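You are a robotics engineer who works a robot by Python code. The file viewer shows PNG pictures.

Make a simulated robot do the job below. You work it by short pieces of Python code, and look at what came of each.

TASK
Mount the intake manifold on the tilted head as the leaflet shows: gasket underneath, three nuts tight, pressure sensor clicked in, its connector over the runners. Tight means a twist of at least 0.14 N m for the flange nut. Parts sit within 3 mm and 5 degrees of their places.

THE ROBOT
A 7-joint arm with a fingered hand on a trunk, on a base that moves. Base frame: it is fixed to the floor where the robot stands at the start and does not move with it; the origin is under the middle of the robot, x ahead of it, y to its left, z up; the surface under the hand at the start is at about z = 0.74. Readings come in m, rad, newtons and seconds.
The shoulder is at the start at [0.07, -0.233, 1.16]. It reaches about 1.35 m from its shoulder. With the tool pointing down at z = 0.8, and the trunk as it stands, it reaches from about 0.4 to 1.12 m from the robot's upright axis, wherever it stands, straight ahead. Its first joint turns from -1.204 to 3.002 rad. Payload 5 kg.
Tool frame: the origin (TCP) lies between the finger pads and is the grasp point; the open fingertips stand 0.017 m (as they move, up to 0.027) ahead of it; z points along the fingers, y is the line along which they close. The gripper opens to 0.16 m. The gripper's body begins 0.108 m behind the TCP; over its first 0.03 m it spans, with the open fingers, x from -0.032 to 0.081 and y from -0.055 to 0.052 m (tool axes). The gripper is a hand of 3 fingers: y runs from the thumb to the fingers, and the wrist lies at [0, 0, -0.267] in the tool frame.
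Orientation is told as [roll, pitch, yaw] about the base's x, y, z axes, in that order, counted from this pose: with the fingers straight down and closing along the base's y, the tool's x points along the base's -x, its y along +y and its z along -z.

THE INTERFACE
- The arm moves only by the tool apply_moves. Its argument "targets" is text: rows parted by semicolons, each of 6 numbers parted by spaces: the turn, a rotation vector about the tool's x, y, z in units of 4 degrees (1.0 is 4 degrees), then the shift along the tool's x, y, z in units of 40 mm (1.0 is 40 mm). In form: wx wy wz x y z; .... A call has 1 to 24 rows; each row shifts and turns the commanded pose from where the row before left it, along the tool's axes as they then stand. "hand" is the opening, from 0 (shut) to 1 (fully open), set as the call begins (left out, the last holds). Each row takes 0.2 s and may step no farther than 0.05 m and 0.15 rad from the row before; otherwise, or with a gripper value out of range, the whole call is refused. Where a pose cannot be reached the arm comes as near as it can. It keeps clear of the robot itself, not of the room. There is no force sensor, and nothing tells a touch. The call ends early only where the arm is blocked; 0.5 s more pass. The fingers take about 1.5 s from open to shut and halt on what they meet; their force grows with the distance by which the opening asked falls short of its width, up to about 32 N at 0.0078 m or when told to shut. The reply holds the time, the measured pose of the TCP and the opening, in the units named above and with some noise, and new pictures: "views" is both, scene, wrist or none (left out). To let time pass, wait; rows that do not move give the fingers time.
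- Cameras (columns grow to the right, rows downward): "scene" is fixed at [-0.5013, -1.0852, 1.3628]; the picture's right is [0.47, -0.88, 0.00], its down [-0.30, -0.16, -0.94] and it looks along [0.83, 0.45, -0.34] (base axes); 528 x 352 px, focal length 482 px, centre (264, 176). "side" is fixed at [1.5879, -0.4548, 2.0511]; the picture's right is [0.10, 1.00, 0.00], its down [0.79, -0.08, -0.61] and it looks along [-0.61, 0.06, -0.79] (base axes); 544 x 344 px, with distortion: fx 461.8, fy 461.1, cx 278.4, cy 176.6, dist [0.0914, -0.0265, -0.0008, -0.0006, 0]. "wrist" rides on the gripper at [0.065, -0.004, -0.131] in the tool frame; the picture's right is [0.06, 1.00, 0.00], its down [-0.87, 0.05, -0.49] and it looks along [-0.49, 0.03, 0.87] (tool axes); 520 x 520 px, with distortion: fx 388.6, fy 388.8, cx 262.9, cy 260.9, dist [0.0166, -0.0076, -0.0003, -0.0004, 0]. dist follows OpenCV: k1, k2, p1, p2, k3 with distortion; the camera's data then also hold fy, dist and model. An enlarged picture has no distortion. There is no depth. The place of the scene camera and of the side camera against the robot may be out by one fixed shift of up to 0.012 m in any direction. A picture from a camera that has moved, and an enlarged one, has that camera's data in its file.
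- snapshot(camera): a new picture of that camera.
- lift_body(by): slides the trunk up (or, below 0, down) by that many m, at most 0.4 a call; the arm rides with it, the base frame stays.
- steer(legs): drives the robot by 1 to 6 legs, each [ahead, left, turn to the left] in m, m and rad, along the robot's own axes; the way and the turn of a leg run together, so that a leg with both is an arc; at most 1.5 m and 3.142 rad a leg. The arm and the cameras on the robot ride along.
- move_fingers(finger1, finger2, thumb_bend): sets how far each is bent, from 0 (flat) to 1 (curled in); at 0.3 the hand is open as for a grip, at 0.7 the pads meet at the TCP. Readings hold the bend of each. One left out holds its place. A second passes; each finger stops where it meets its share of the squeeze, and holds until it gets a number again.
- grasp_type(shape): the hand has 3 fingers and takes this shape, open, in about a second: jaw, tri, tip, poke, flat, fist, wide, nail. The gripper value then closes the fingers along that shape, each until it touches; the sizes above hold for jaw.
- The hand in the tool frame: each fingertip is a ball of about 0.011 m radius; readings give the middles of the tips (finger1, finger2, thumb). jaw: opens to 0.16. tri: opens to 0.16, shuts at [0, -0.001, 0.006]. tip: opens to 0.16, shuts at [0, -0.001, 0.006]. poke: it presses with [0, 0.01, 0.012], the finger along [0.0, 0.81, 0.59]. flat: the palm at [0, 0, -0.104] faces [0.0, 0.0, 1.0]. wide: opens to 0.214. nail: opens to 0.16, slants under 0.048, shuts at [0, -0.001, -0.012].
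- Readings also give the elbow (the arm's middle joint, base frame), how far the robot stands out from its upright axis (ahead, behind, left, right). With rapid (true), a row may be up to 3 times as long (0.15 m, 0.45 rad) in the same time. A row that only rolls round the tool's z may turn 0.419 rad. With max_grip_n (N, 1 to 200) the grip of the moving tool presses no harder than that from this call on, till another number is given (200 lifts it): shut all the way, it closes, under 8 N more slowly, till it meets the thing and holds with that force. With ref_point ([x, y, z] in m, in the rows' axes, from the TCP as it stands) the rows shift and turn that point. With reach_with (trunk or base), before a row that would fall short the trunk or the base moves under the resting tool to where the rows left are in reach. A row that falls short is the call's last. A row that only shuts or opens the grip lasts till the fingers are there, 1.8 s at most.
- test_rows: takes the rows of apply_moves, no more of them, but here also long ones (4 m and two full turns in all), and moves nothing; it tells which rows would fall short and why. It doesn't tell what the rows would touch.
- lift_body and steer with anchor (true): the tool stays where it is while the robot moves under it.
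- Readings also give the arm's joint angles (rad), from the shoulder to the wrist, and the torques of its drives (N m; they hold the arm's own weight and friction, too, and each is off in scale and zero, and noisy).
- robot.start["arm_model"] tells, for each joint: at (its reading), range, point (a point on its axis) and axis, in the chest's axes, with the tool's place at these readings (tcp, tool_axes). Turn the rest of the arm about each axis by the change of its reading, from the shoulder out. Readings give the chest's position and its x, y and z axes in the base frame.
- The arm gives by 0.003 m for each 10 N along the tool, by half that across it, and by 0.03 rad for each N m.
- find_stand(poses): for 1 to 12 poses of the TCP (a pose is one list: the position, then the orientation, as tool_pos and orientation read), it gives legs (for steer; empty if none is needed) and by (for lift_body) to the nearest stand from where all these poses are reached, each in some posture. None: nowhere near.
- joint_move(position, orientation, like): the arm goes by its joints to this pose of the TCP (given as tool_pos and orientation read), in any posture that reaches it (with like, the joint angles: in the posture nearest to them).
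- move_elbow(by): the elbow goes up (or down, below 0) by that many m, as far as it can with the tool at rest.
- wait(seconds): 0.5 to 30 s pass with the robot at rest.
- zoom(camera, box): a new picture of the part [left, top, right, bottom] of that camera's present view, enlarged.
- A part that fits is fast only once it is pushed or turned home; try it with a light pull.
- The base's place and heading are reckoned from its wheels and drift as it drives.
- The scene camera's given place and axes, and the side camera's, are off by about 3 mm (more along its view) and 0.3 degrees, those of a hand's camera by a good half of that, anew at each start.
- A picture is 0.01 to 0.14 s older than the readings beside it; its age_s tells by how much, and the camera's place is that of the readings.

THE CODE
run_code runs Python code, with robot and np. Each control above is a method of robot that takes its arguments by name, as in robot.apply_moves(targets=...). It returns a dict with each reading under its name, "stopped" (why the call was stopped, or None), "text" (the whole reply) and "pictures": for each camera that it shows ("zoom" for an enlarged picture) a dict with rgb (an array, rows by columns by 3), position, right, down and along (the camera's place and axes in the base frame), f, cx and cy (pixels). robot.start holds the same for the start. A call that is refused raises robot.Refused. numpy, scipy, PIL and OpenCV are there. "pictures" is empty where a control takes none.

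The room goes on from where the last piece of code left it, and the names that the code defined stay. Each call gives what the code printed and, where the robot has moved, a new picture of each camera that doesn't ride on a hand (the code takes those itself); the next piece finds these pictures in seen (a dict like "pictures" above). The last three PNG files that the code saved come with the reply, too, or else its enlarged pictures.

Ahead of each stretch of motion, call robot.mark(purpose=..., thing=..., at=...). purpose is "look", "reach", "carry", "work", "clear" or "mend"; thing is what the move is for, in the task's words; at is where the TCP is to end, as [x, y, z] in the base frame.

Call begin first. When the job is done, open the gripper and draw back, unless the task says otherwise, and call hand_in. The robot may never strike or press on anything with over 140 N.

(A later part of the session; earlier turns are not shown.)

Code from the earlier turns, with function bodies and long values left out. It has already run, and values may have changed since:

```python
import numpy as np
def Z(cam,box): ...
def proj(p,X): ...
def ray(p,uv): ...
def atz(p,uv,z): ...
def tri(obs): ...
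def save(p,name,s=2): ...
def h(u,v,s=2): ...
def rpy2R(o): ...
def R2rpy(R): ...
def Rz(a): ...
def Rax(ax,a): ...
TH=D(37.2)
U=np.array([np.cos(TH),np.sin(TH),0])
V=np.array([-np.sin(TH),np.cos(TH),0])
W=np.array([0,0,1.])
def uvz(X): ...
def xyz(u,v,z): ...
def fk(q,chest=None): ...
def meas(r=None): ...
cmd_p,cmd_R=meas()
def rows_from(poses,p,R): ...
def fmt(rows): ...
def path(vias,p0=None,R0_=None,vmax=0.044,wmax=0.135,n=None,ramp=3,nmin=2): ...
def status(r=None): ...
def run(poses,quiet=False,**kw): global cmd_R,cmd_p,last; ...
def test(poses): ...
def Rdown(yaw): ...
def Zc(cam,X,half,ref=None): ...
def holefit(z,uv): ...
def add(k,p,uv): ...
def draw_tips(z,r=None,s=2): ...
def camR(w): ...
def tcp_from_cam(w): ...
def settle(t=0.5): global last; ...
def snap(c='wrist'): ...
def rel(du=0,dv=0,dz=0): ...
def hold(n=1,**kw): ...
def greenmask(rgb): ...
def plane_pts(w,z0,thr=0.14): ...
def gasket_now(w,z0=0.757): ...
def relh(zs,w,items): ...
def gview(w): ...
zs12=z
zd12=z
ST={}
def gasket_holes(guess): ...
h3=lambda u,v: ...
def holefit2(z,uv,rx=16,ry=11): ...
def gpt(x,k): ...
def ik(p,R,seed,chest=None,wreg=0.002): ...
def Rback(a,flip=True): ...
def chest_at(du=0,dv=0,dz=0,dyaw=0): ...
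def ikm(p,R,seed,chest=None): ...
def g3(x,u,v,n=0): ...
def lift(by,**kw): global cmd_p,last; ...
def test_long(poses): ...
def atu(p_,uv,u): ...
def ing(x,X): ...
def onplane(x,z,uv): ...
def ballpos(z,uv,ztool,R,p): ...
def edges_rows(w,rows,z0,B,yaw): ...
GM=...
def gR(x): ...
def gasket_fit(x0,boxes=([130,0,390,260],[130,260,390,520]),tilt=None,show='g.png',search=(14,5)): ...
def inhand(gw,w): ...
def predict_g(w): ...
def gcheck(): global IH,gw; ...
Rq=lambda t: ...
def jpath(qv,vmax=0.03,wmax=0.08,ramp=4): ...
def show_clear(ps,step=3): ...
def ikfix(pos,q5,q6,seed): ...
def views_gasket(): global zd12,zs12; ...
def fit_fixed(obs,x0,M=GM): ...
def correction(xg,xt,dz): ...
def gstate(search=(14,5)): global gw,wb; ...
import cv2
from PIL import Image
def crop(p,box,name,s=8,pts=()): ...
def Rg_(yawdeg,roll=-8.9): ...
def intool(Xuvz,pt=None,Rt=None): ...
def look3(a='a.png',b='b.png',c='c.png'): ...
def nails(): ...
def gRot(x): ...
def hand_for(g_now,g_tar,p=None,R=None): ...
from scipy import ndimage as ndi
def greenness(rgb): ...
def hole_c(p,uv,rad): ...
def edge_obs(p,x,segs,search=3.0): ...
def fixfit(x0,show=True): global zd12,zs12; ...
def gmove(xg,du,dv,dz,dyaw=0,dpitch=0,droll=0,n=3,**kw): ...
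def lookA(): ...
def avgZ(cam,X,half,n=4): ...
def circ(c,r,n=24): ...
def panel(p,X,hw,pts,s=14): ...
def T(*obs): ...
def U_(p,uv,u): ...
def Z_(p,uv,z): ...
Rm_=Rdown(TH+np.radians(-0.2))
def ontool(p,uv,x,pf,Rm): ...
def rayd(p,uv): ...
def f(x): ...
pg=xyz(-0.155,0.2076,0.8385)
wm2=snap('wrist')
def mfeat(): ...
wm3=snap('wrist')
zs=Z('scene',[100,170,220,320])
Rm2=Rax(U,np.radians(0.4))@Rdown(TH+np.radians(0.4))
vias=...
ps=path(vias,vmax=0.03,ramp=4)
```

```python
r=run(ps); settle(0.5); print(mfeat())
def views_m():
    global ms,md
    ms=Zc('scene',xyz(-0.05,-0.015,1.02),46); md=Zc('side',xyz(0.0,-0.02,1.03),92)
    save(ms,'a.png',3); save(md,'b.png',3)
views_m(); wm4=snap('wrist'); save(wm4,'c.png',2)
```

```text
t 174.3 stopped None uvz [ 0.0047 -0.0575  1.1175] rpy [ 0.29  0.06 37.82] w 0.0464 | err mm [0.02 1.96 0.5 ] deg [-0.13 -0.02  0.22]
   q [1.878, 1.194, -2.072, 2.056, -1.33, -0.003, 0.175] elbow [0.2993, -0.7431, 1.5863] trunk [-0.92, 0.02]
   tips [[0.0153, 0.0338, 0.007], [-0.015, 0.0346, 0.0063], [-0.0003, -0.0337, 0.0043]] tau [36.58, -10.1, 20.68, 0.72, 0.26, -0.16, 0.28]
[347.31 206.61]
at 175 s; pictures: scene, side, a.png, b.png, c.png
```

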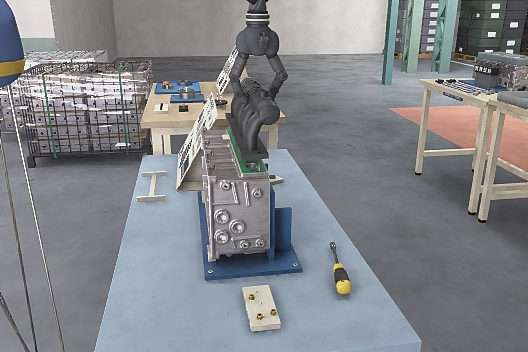

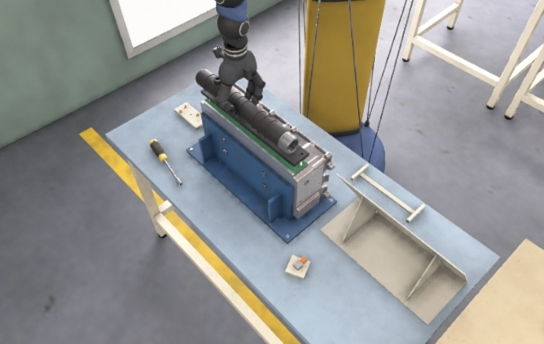

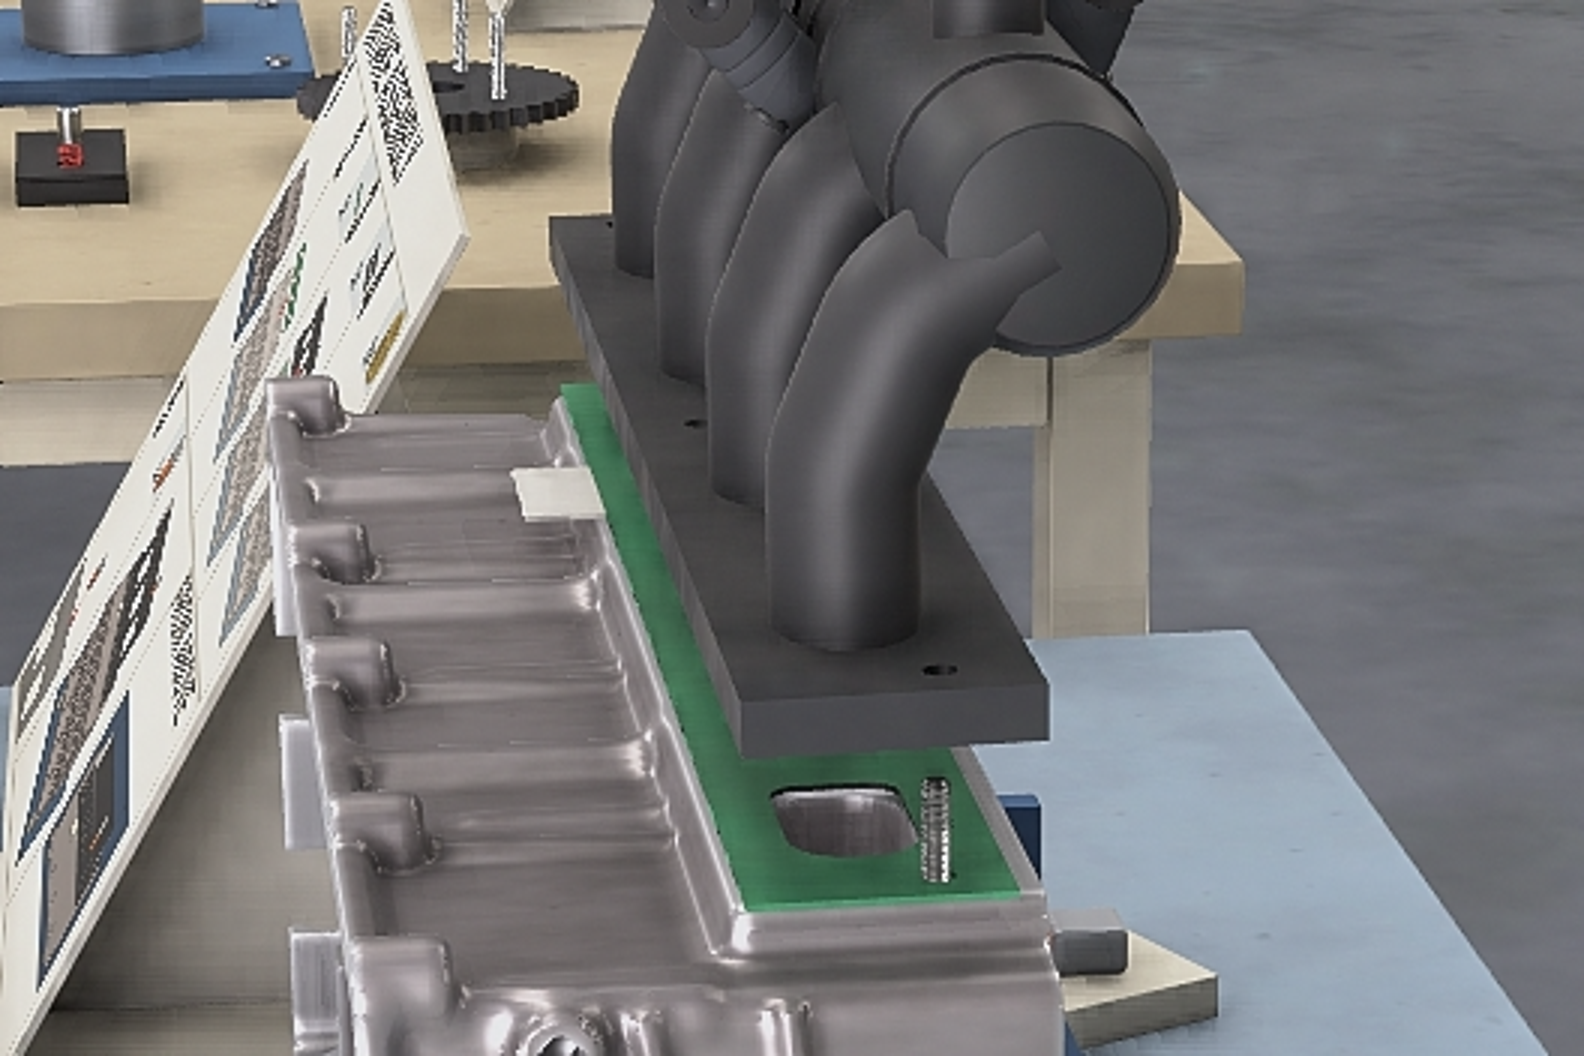

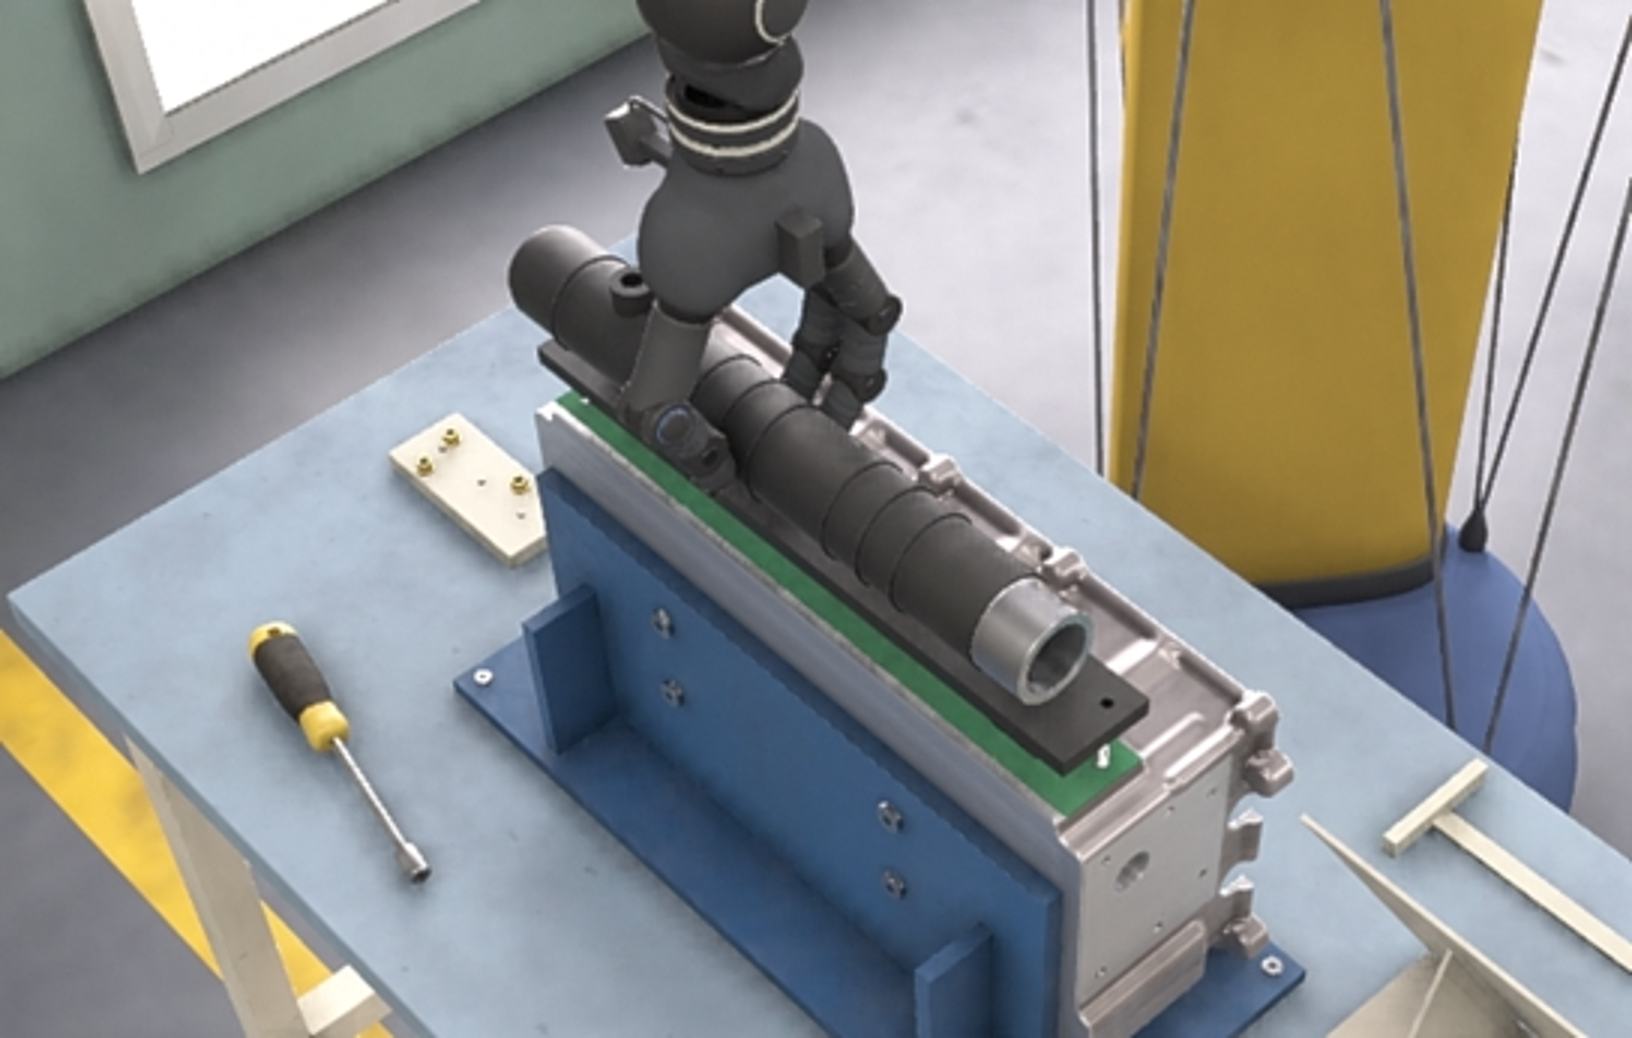

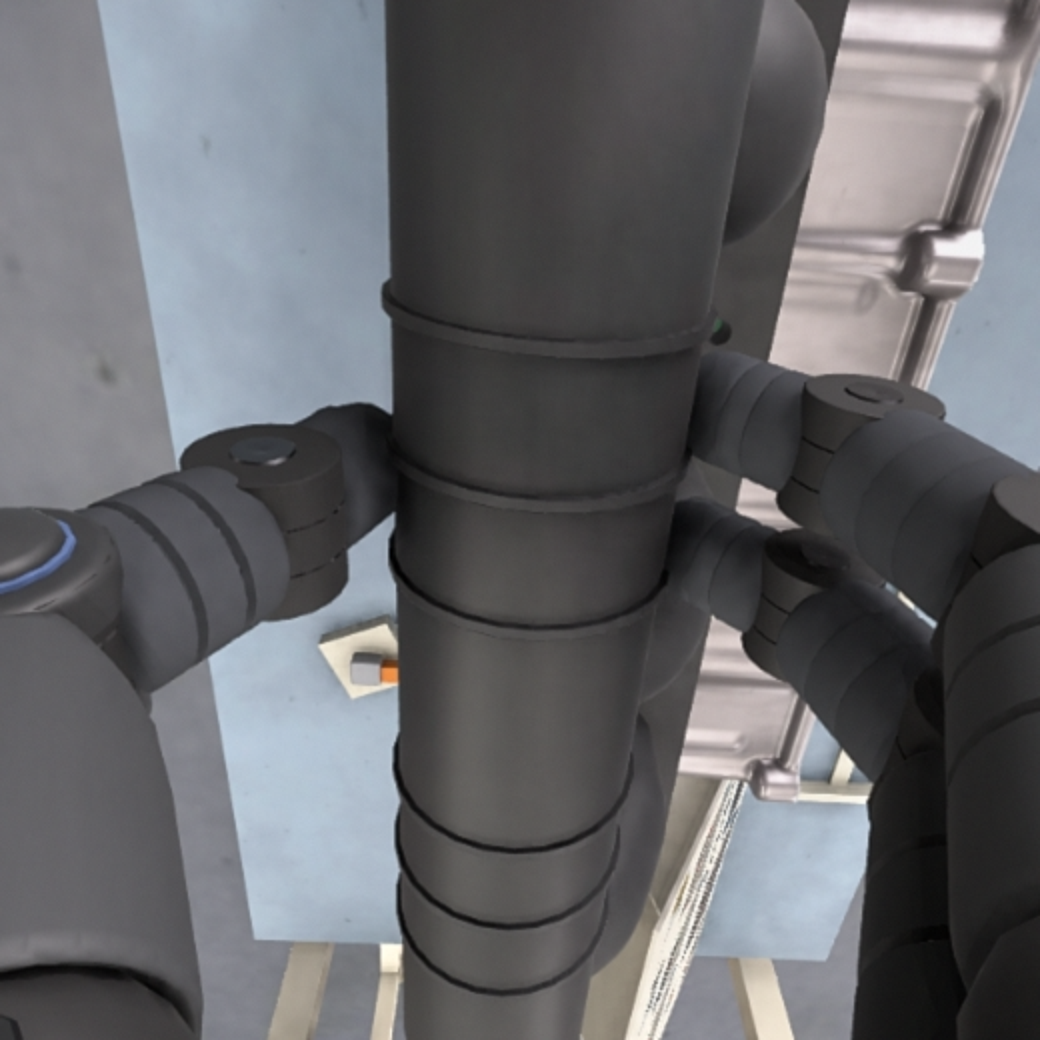

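```python
STS={'scene':(zs12,{'A':((596,209),(597,305)),'B':((693,472),(695,583)),'C':((992,797),(994,926))}),
     'side':(zd12,{'A':((1327,856),(1325,911)),'B':((849,470),(852,527)),'C':((376,188),(384,245))})}
def az(p,uv):
    d=rayd(p,uv); return np.arctan2(d@V,d@U)
def lateral(cam,p,uv,k):
    p0,dd=STS[cam]; a0=np.mean([az(p0,h3(*q)) for q in dd[k]]); a=az(p,uv)
    o=uvz(np.array(p['position'])); s=uvz(ST[k]); L=np.hypot(*(s-o)[:2])
    return 1000*L*(a-a0), np.array([-np.sin(a0),np.cos(a0)]), 1000*L*(az(p0,h3(*dd[k][0]))-az(p0,h3(*dd[k][1])))
def darkc(p,uv,rx,ry):
    g=p['rgb'].astype(float).mean(2); x0,y0=uv
    for it in range(3):
        yy,xx=np.mgrid[int(y0-ry):int(y0+ry)+2,int(x0-rx):int(x0+rx)+2]
        sub=g[yy,xx]; ring=np.median(np.r_[sub[0],sub[-1],sub[:,0],sub[:,-1]])
        wgt=np.clip((ring-sub)/(ring-sub.min())-0.25,0,0.3)
        x0,y0=(wgt*xx).sum()/wgt.sum(),(wgt*yy).sum()/wgt.sum()
    return np.array([x0,y0])
print('scene C',lateral('scene',ms,h3(939,669),'C'))
print('scene B',lateral('scene',ms,h3(697,423),'B'))
print('side A',lateral('side',md,h3(1107,704),'A'))
for nm,a,b in [('Af',(550,217),(1148,700)),('Cb',(1048,679),(537,348))]:
    print(nm,T((ms,h3(*a)),(md,h3(*b))))
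p1=avgZ('scene',xyz(-0.197,-0.027,1.02),30,3); p2=avgZ('scene',xyz(0.1,0.0,1.033),30,3); p3=avgZ('side',xyz(0.2,-0.01,1.02),30,3)
for p,nm in ((p1,'a.png'),(p2,'b.png'),(p3,'c.png')):
    q=dict(p); q['rgb']=(255*(p['rgb']/255)**0.6).astype(np.uint8); save(q,nm,3)
```

```text
scene C (np.float64(-0.798471813290361), array([0.1429, 0.9897]), np.float64(0.23885848240606622))
scene B (np.float64(0.4454812131499355), array([0.0995, 0.995 ]), np.float64(-0.018265608375843928))
side A (np.float64(-0.6545667315793784), array([-0.7338, -0.6793]), np.float64(0.3840791365355585))
Af (array([ 218.1,   18.3, 1033.6]), [array([0.2, 0.1]), array([0., 0.])])
Cb (array([-207.8,  -48.5, 1031.3]), [array([1.8, 0.6]), array([ 0.5, -0.3])])
at 175 s; pictures: a.png, b.png, c.png
```

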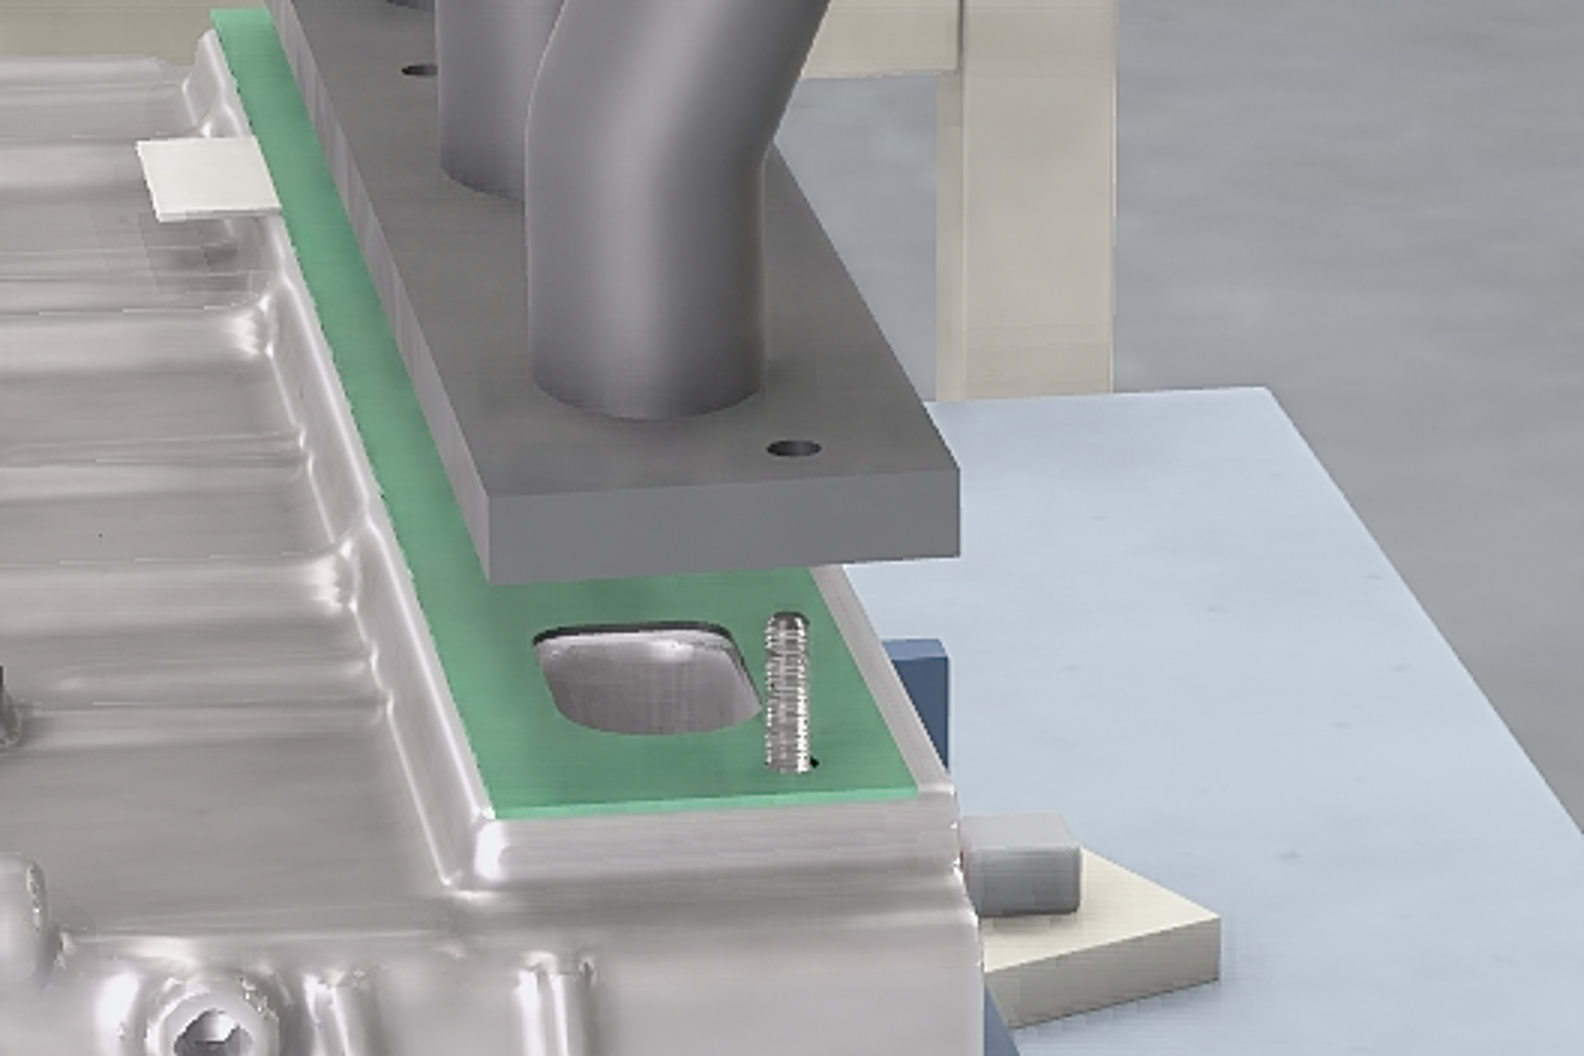

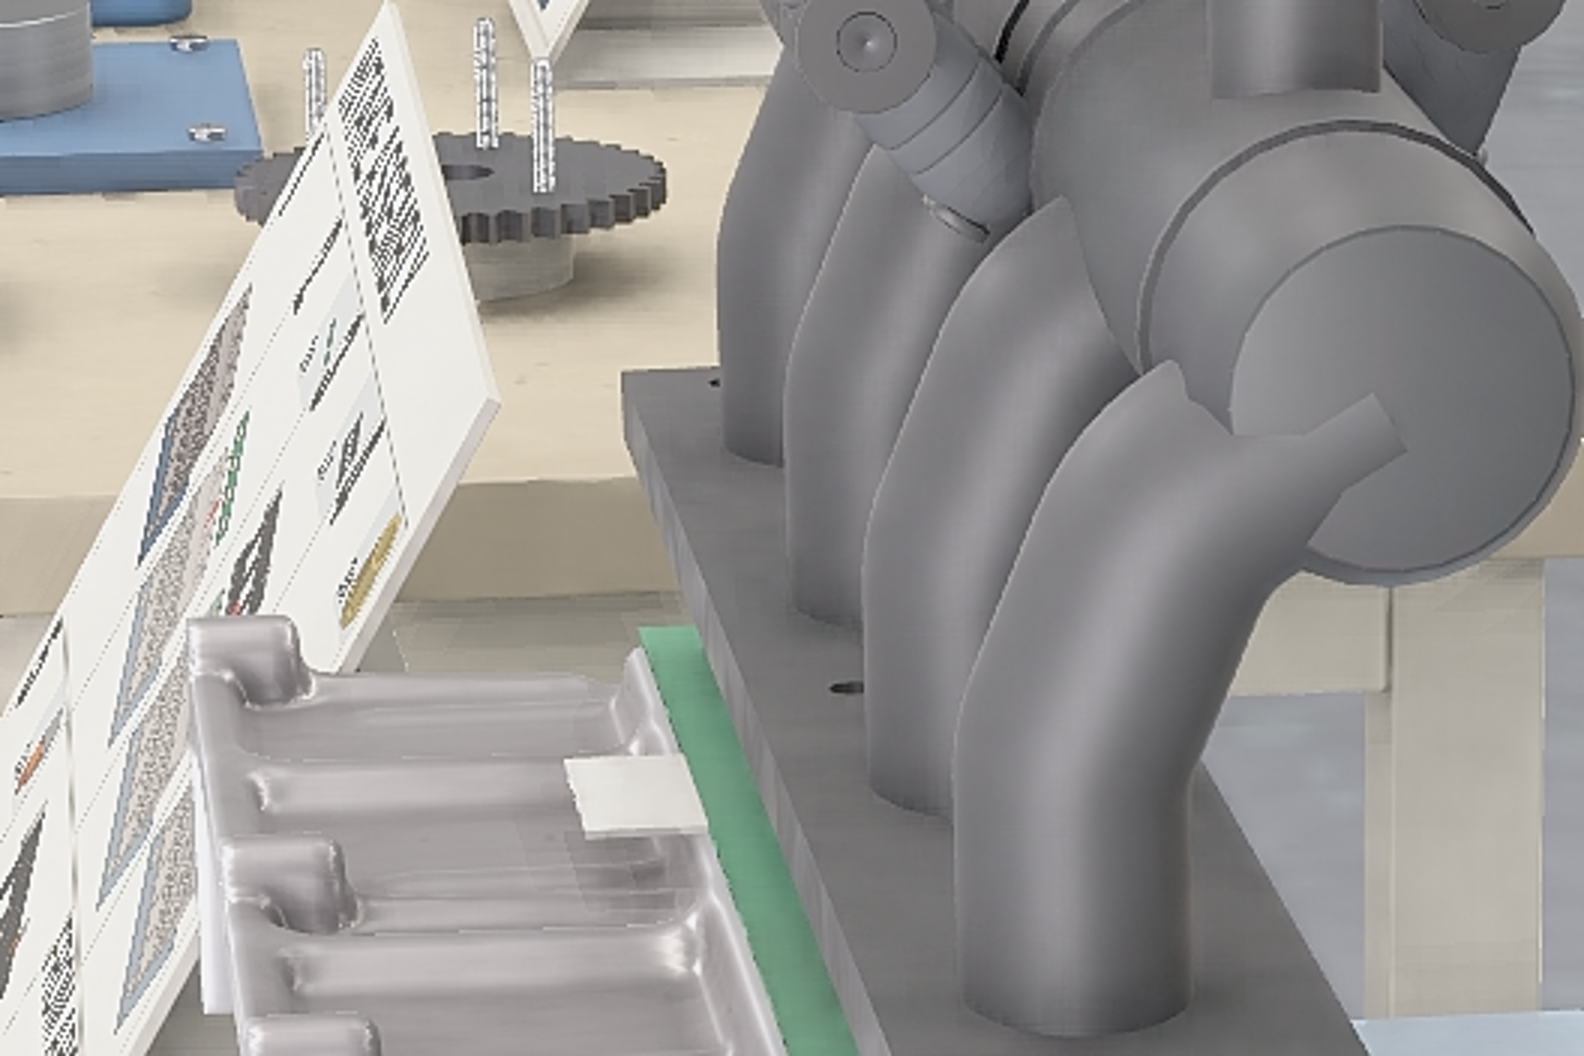

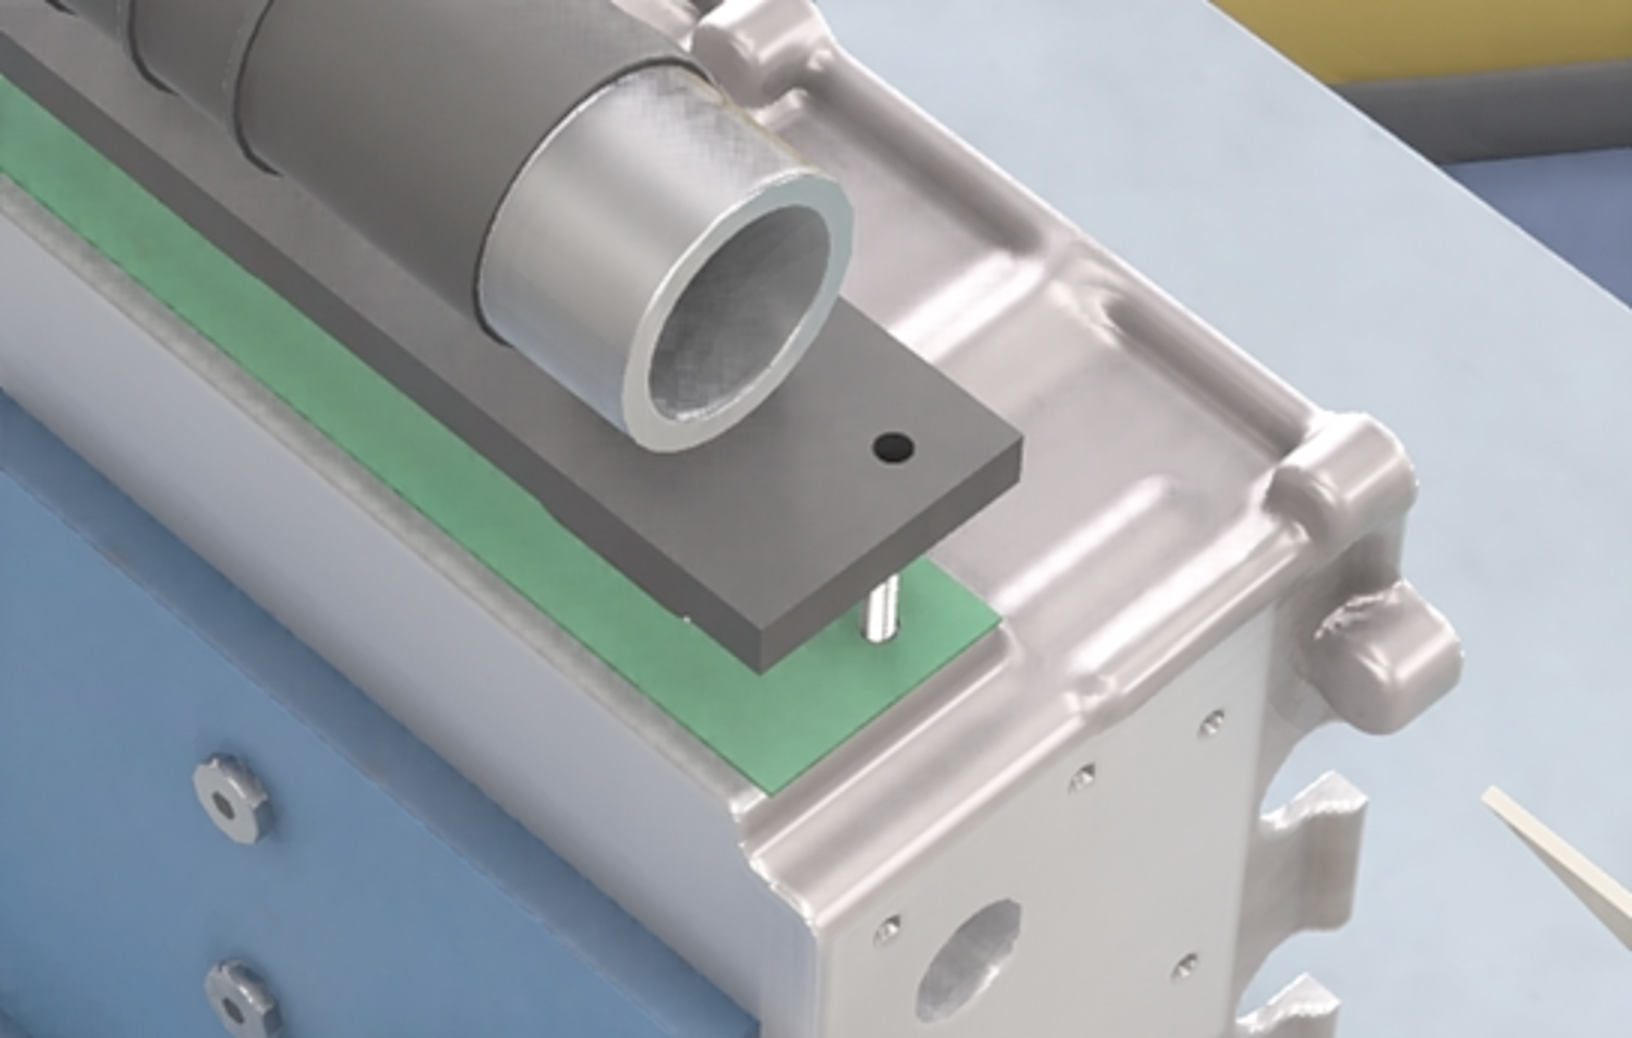

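```python
def mstate(p1,p2,p3,hC,eB,eA,hA):
    hC=darkc(p1,hC,12,5); hA=darkc(p3,hA,10,8)
    lc,nc,_=lateral('scene',p1,hC,'C'); lb,nb,_=lateral('scene',p2,eB,'B'); la,na,_=lateral('scene',p2,eA,'A'); ls,ns,_=lateral('side',p3,hA,'A')
    lb-=3.5; la-=3.5
    print('lat C %.2f B %.2f A %.2f side A %.2f'%(lc,lb,la,ls))
    M_=[];b_=[]
    for l,n,k in ((lc,nc,'C'),(lb,nb,'B'),(la,na,'A'),(ls,ns,'A')):
        u_,v_=GM[k]; M_.append([n[0],n[1],(-n[0]*v_+n[1]*u_)*17.45]); b_.append(l)
    x,*_=np.linalg.lstsq(np.array(M_),np.array(b_),rcond=None)
    zC=uvz(atu(p1,hC,-0.198+x[0]/1000))[2]; zA=uvz(atu(p2,eA,0.205+x[0]/1000))[2]
    print('du %.2f dv %.2f dyaw %.2f'%tuple(x),'res',np.round(np.array(M_)@x-b_,2),'z top C %.4f A %.4f'%(zC,zA))
    return x,hC,hA
x,hC,hA=mstate(p1,p2,p3,h3(794,448),h3(830,688),h3(709,383),h3(894,448))
print('roll',U_(p1,h3(488,496),-0.2085),U_(p1,h3(959,467),-0.208),U_(p1,h3(489,585),-0.2085),'gasket',U_(p1,h3(497,809),-0.209),U_(p1,h3(917,788),-0.2087))
```

```text
lat C -0.89 B -0.26 A 0.81 side A -0.95
du 0.65 dv -0.21 dyaw 0.25 res [-0.06  0.12 -0.06 -0.  ] z top C 1.0314 A 1.0338
roll [-208.5   14.5 1030.3] [-208.   -47.4 1031.1] [-208.5   14.5 1018.2] gasket [-209.    14.   987.4] [-208.7  -41.8  987.2]
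at 175 s; pictures: none, as the robot has not moved
```

```python
def mmove(du,dv,dz,droll=0,dpitch=0,dyaw=0,n=3,**kw):
    piv=cmd_p+U*(-0.006)+V*0.054-W*0.096
    dR=Rax(W,np.radians(dyaw))@Rax(V,np.radians(dpitch))@Rax(U,np.radians(droll))
    pn=piv+dR@(cmd_p-piv)+U*du+V*dv+W*dz
    r=run(path([(pn,dR@cmd_R)],n=n),**kw); settle(0.5)
def mviews():
    global p1,p2,p3
    p1=avgZ('scene',xyz(-0.197,-0.027,1.02),30,3); p2=avgZ('scene',xyz(0.1,0.0,1.033),30,3); p3=avgZ('side',xyz(0.2,-0.01,1.02),30,3)
    def g(p,box): 
        l,t,r_,b=box; im=(255*(p['rgb'][t:b,l:r_]/255)**0.6).astype(np.uint8); return cv2.resize(im,None,fx=6,fy=6,interpolation=cv2.INTER_CUBIC)
    Image.fromarray(g(p1,(140,130,340,290))).save('a.png')
    Image.fromarray(g(p2,(190,110,330,290))).save('b.png')
    Image.fromarray(g(p3,(230,120,360,280))).save('c.png')
def c6(box0,x,y): return np.array([box0[0]+(x+0.5)/6-0.5,box0[1]+(y+0.5)/6-0.5])
mmove(-0.0006,0.0004,-0.009,droll=1.0,dpitch=0.2,dyaw=-0.3,n=4)
mviews()
```

```text
t 175.8 stopped None uvz [ 0.0039 -0.0585  1.1066] rpy [ 1.49  0.06 37.36] w 0.0464 | err mm [-0.28  2.29 -0.42] deg [ 0.15 -0.05  0.06]
   q [1.861, 1.194, -2.072, 2.039, -1.319, 0.01, 0.168] elbow [0.3047, -0.7432, 1.5826] trunk [-0.92, 0.02]
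   tips [[0.0153, 0.0338, 0.007], [-0.015, 0.0346, 0.0063], [-0.0003, -0.0337, 0.0043]] tau [36.01, -10.5, 20.89, 1.84, 0.36, 0.22, 0.12]
at 176 s; pictures: scene, side, a.png, b.png, c.png
```

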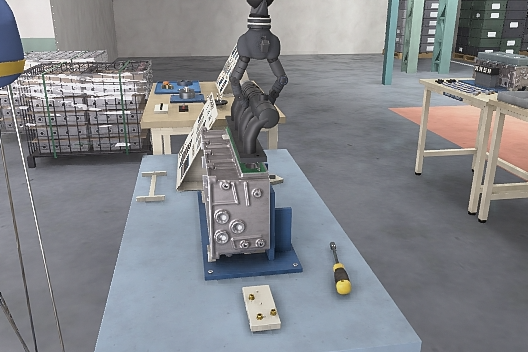

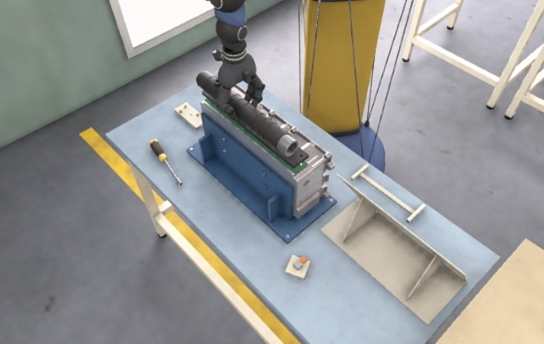

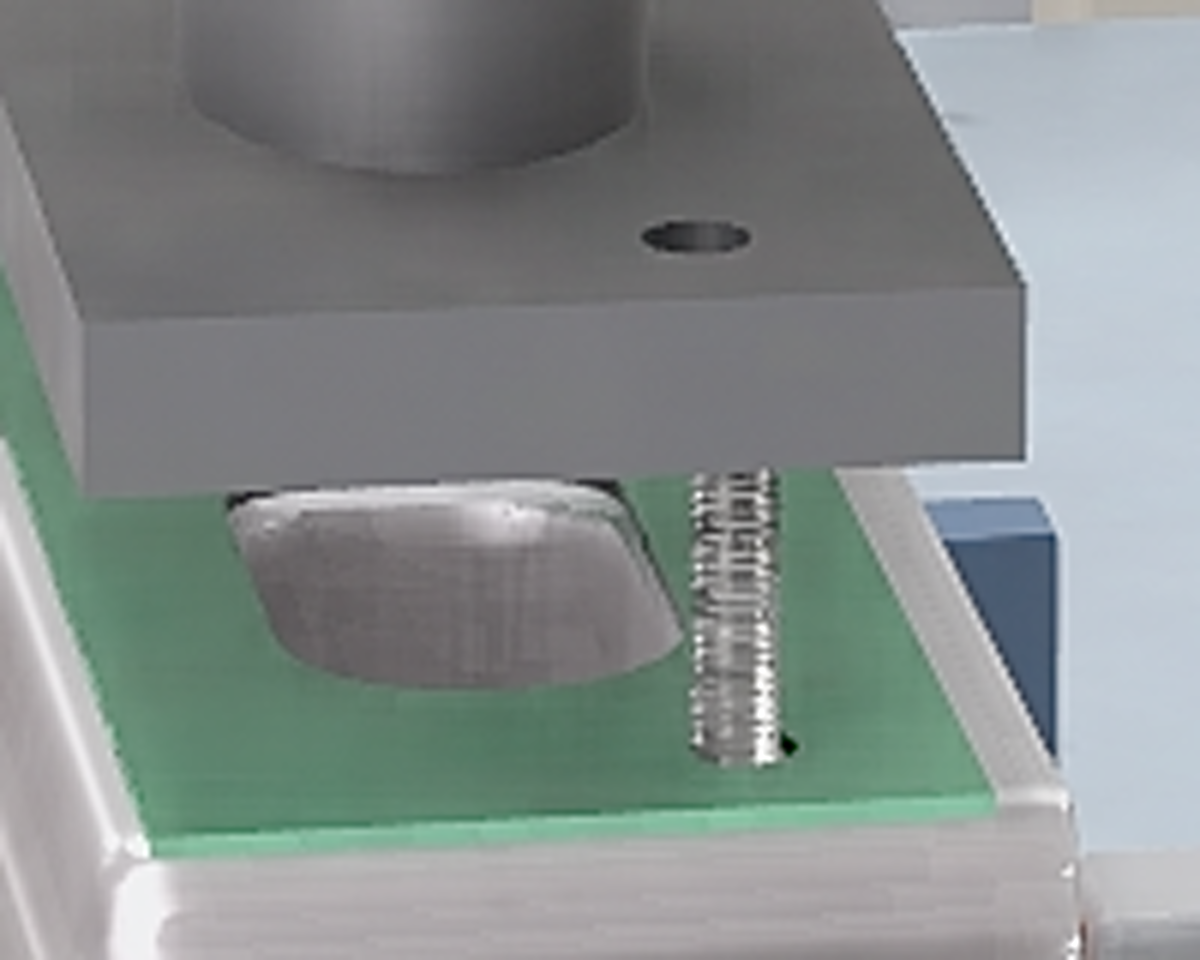

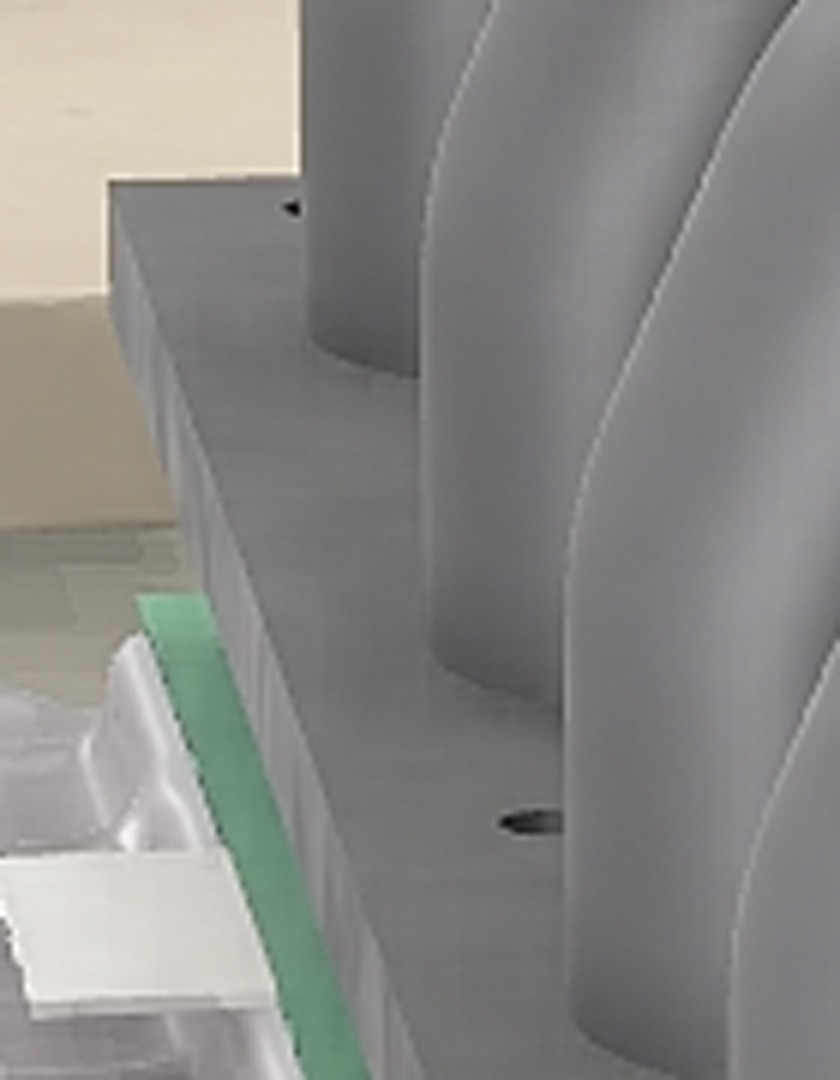

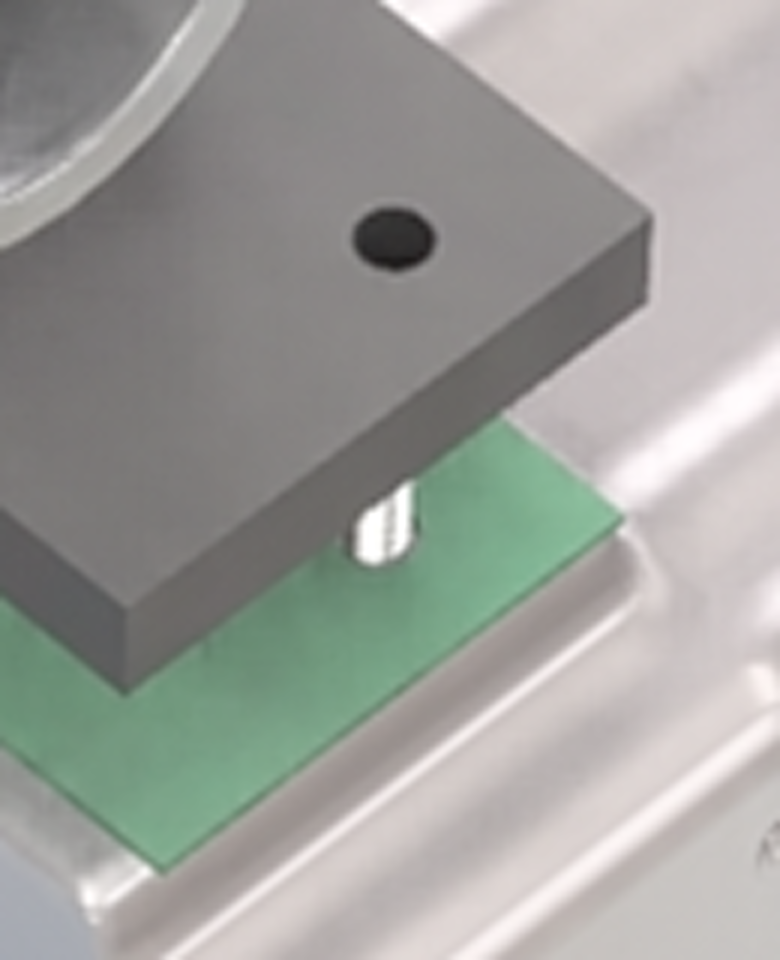

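```python
B1,B2,B3=(140,130),(190,110),(230,120)
x,hC,hA=mstate(p1,p2,p3,c6(B1,696,237),c6(B2,498,822),c6(B2,281,208),c6(B3,394,239))
print('roll',U_(p1,c6(B1,83,321),-0.2085),U_(p1,c6(B1,1027,282),-0.208))
```

```text
lat C 2.56 B 1.61 A 0.81 side A -0.20
du -0.48 dv 1.74 dyaw -0.26 res [-0.04  0.08 -0.04 -0.  ] z top C 1.0236 A 1.0250
roll [-208.5   18.1 1023.1] [-208.   -44.  1022.5]
at 176 s; pictures: none, as the robot has not moved
```

```python
mmove(0.0004,-0.0016,-0.002,dyaw=0.25,n=3)
mviews()
```

```text
t 177.2 stopped None uvz [ 0.0059 -0.0609  1.1062] rpy [ 1.26  0.23 37.82] w 0.0464 | err mm [1.13 1.43 1.18] deg [-0.14 -0.06  0.27]
   q [1.857, 1.192, -2.073, 2.033, -1.316, 0.005, 0.154] elbow [0.305, -0.7435, 1.5792] trunk [-0.92, 0.02]
   tips [[0.0153, 0.0338, 0.007], [-0.015, 0.0346, 0.0063], [-0.0003, -0.0337, 0.0043]] tau [38.41, -10.76, 21.58, 2.39, 0.29, 0.45, 0.27]
at 178 s; pictures: scene, side, a.png, b.png, c.png
```

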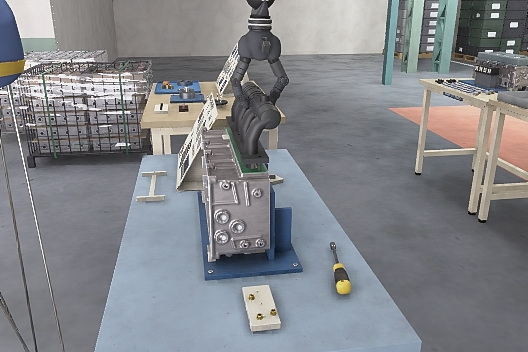

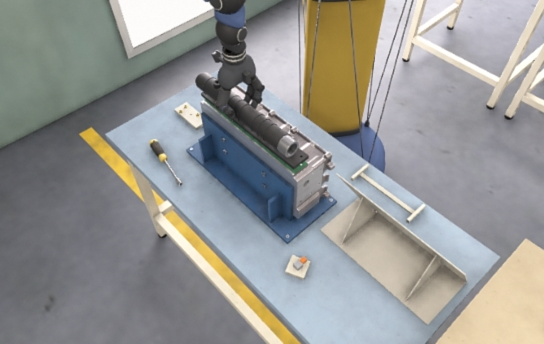

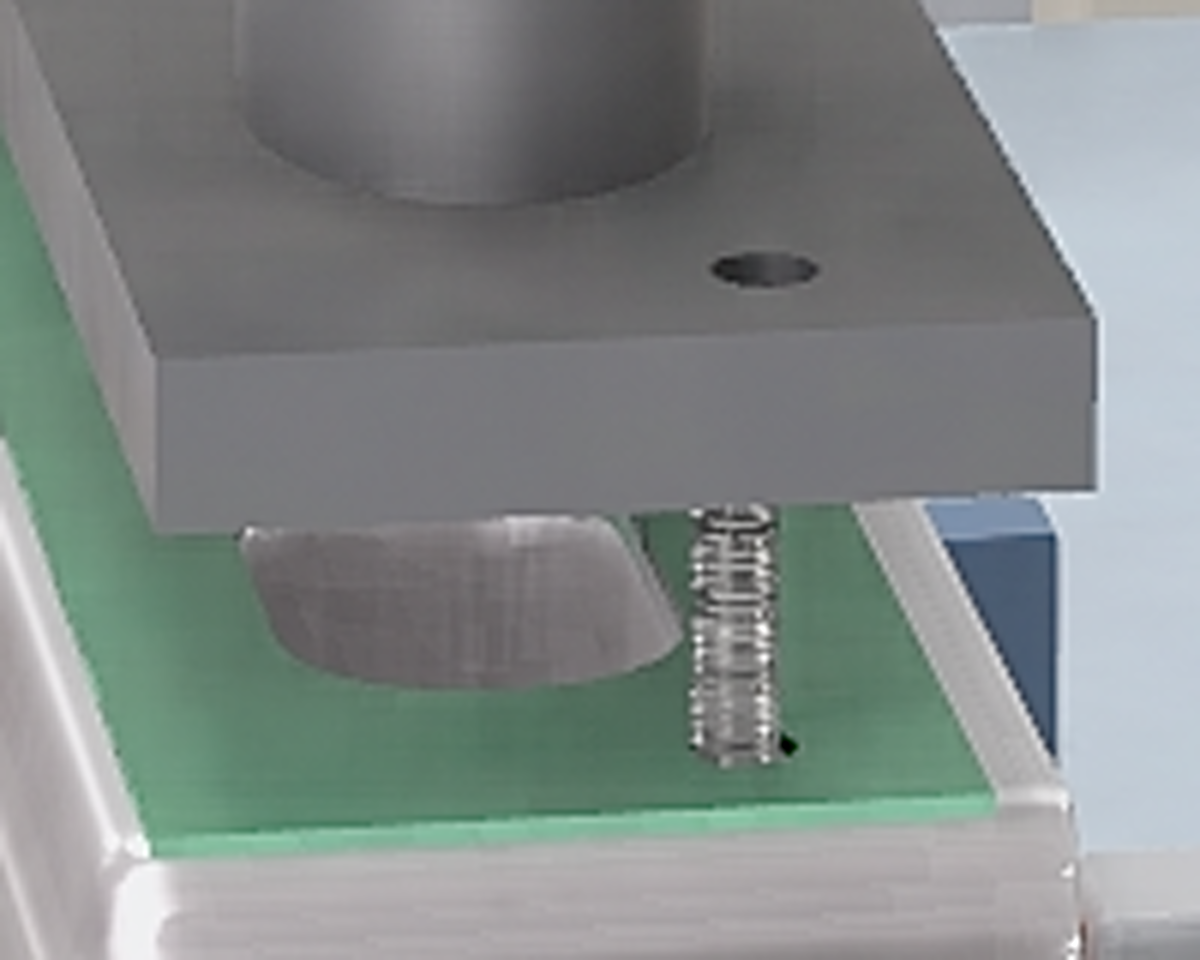

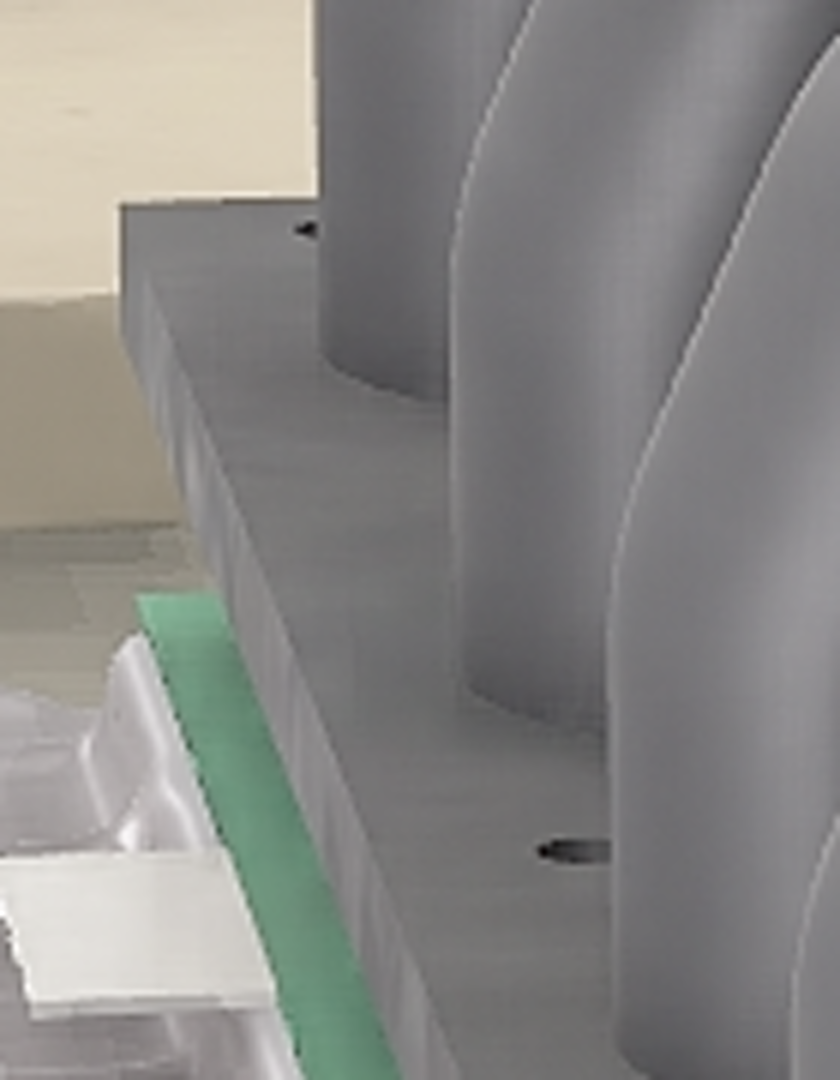

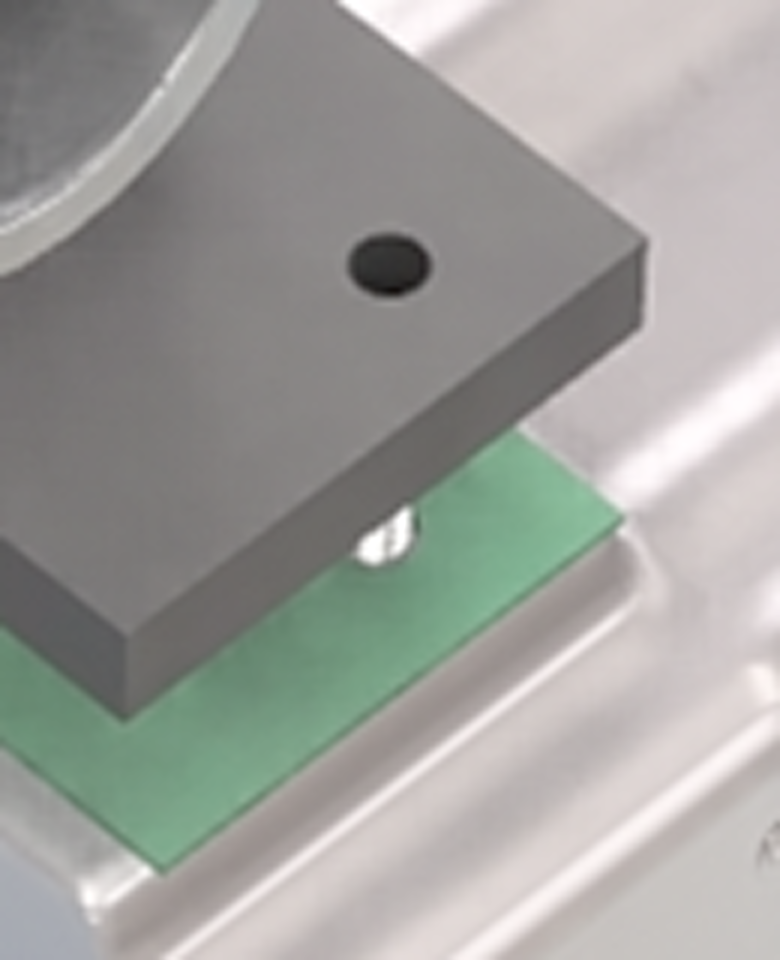

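```python
x,hC,hA=mstate(p1,p2,p3,c6(B1,765,270),c6(B2,537,851),c6(B2,293,230),c6(B3,390,265))
mmove(-x[0]/1000*0.7,-x[1]/1000*0.85,-0.0008,dyaw=-0.12,n=2)
mviews()
```

```text
lat C -1.89 B -1.32 A -0.19 side A 0.07
du 0.17 dv -1.18 dyaw 0.25 res [-0.08  0.16 -0.08 -0.  ] z top C 1.0209 A 1.0229
t 178.5 stopped None uvz [ 0.0048 -0.0576  1.105 ] rpy [ 1.26  0.23 37.82] w 0.0464 | err mm [0.26 3.79 0.78] deg [-0.14 -0.06  0.39]
   q [1.855, 1.192, -2.072, 2.037, -1.314, 0.003, 0.157] elbow [0.3038, -0.7421, 1.5814] trunk [-0.92, 0.02]
   tips [[0.0153, 0.0338, 0.007], [-0.015, 0.0346, 0.0063], [-0.0003, -0.0337, 0.0043]] tau [37.61, -9.41, 21.11, 1.04, 0.16, 0.14, -0.02]
at 179 s; pictures: scene, side, a.png, b.png, c.png
```

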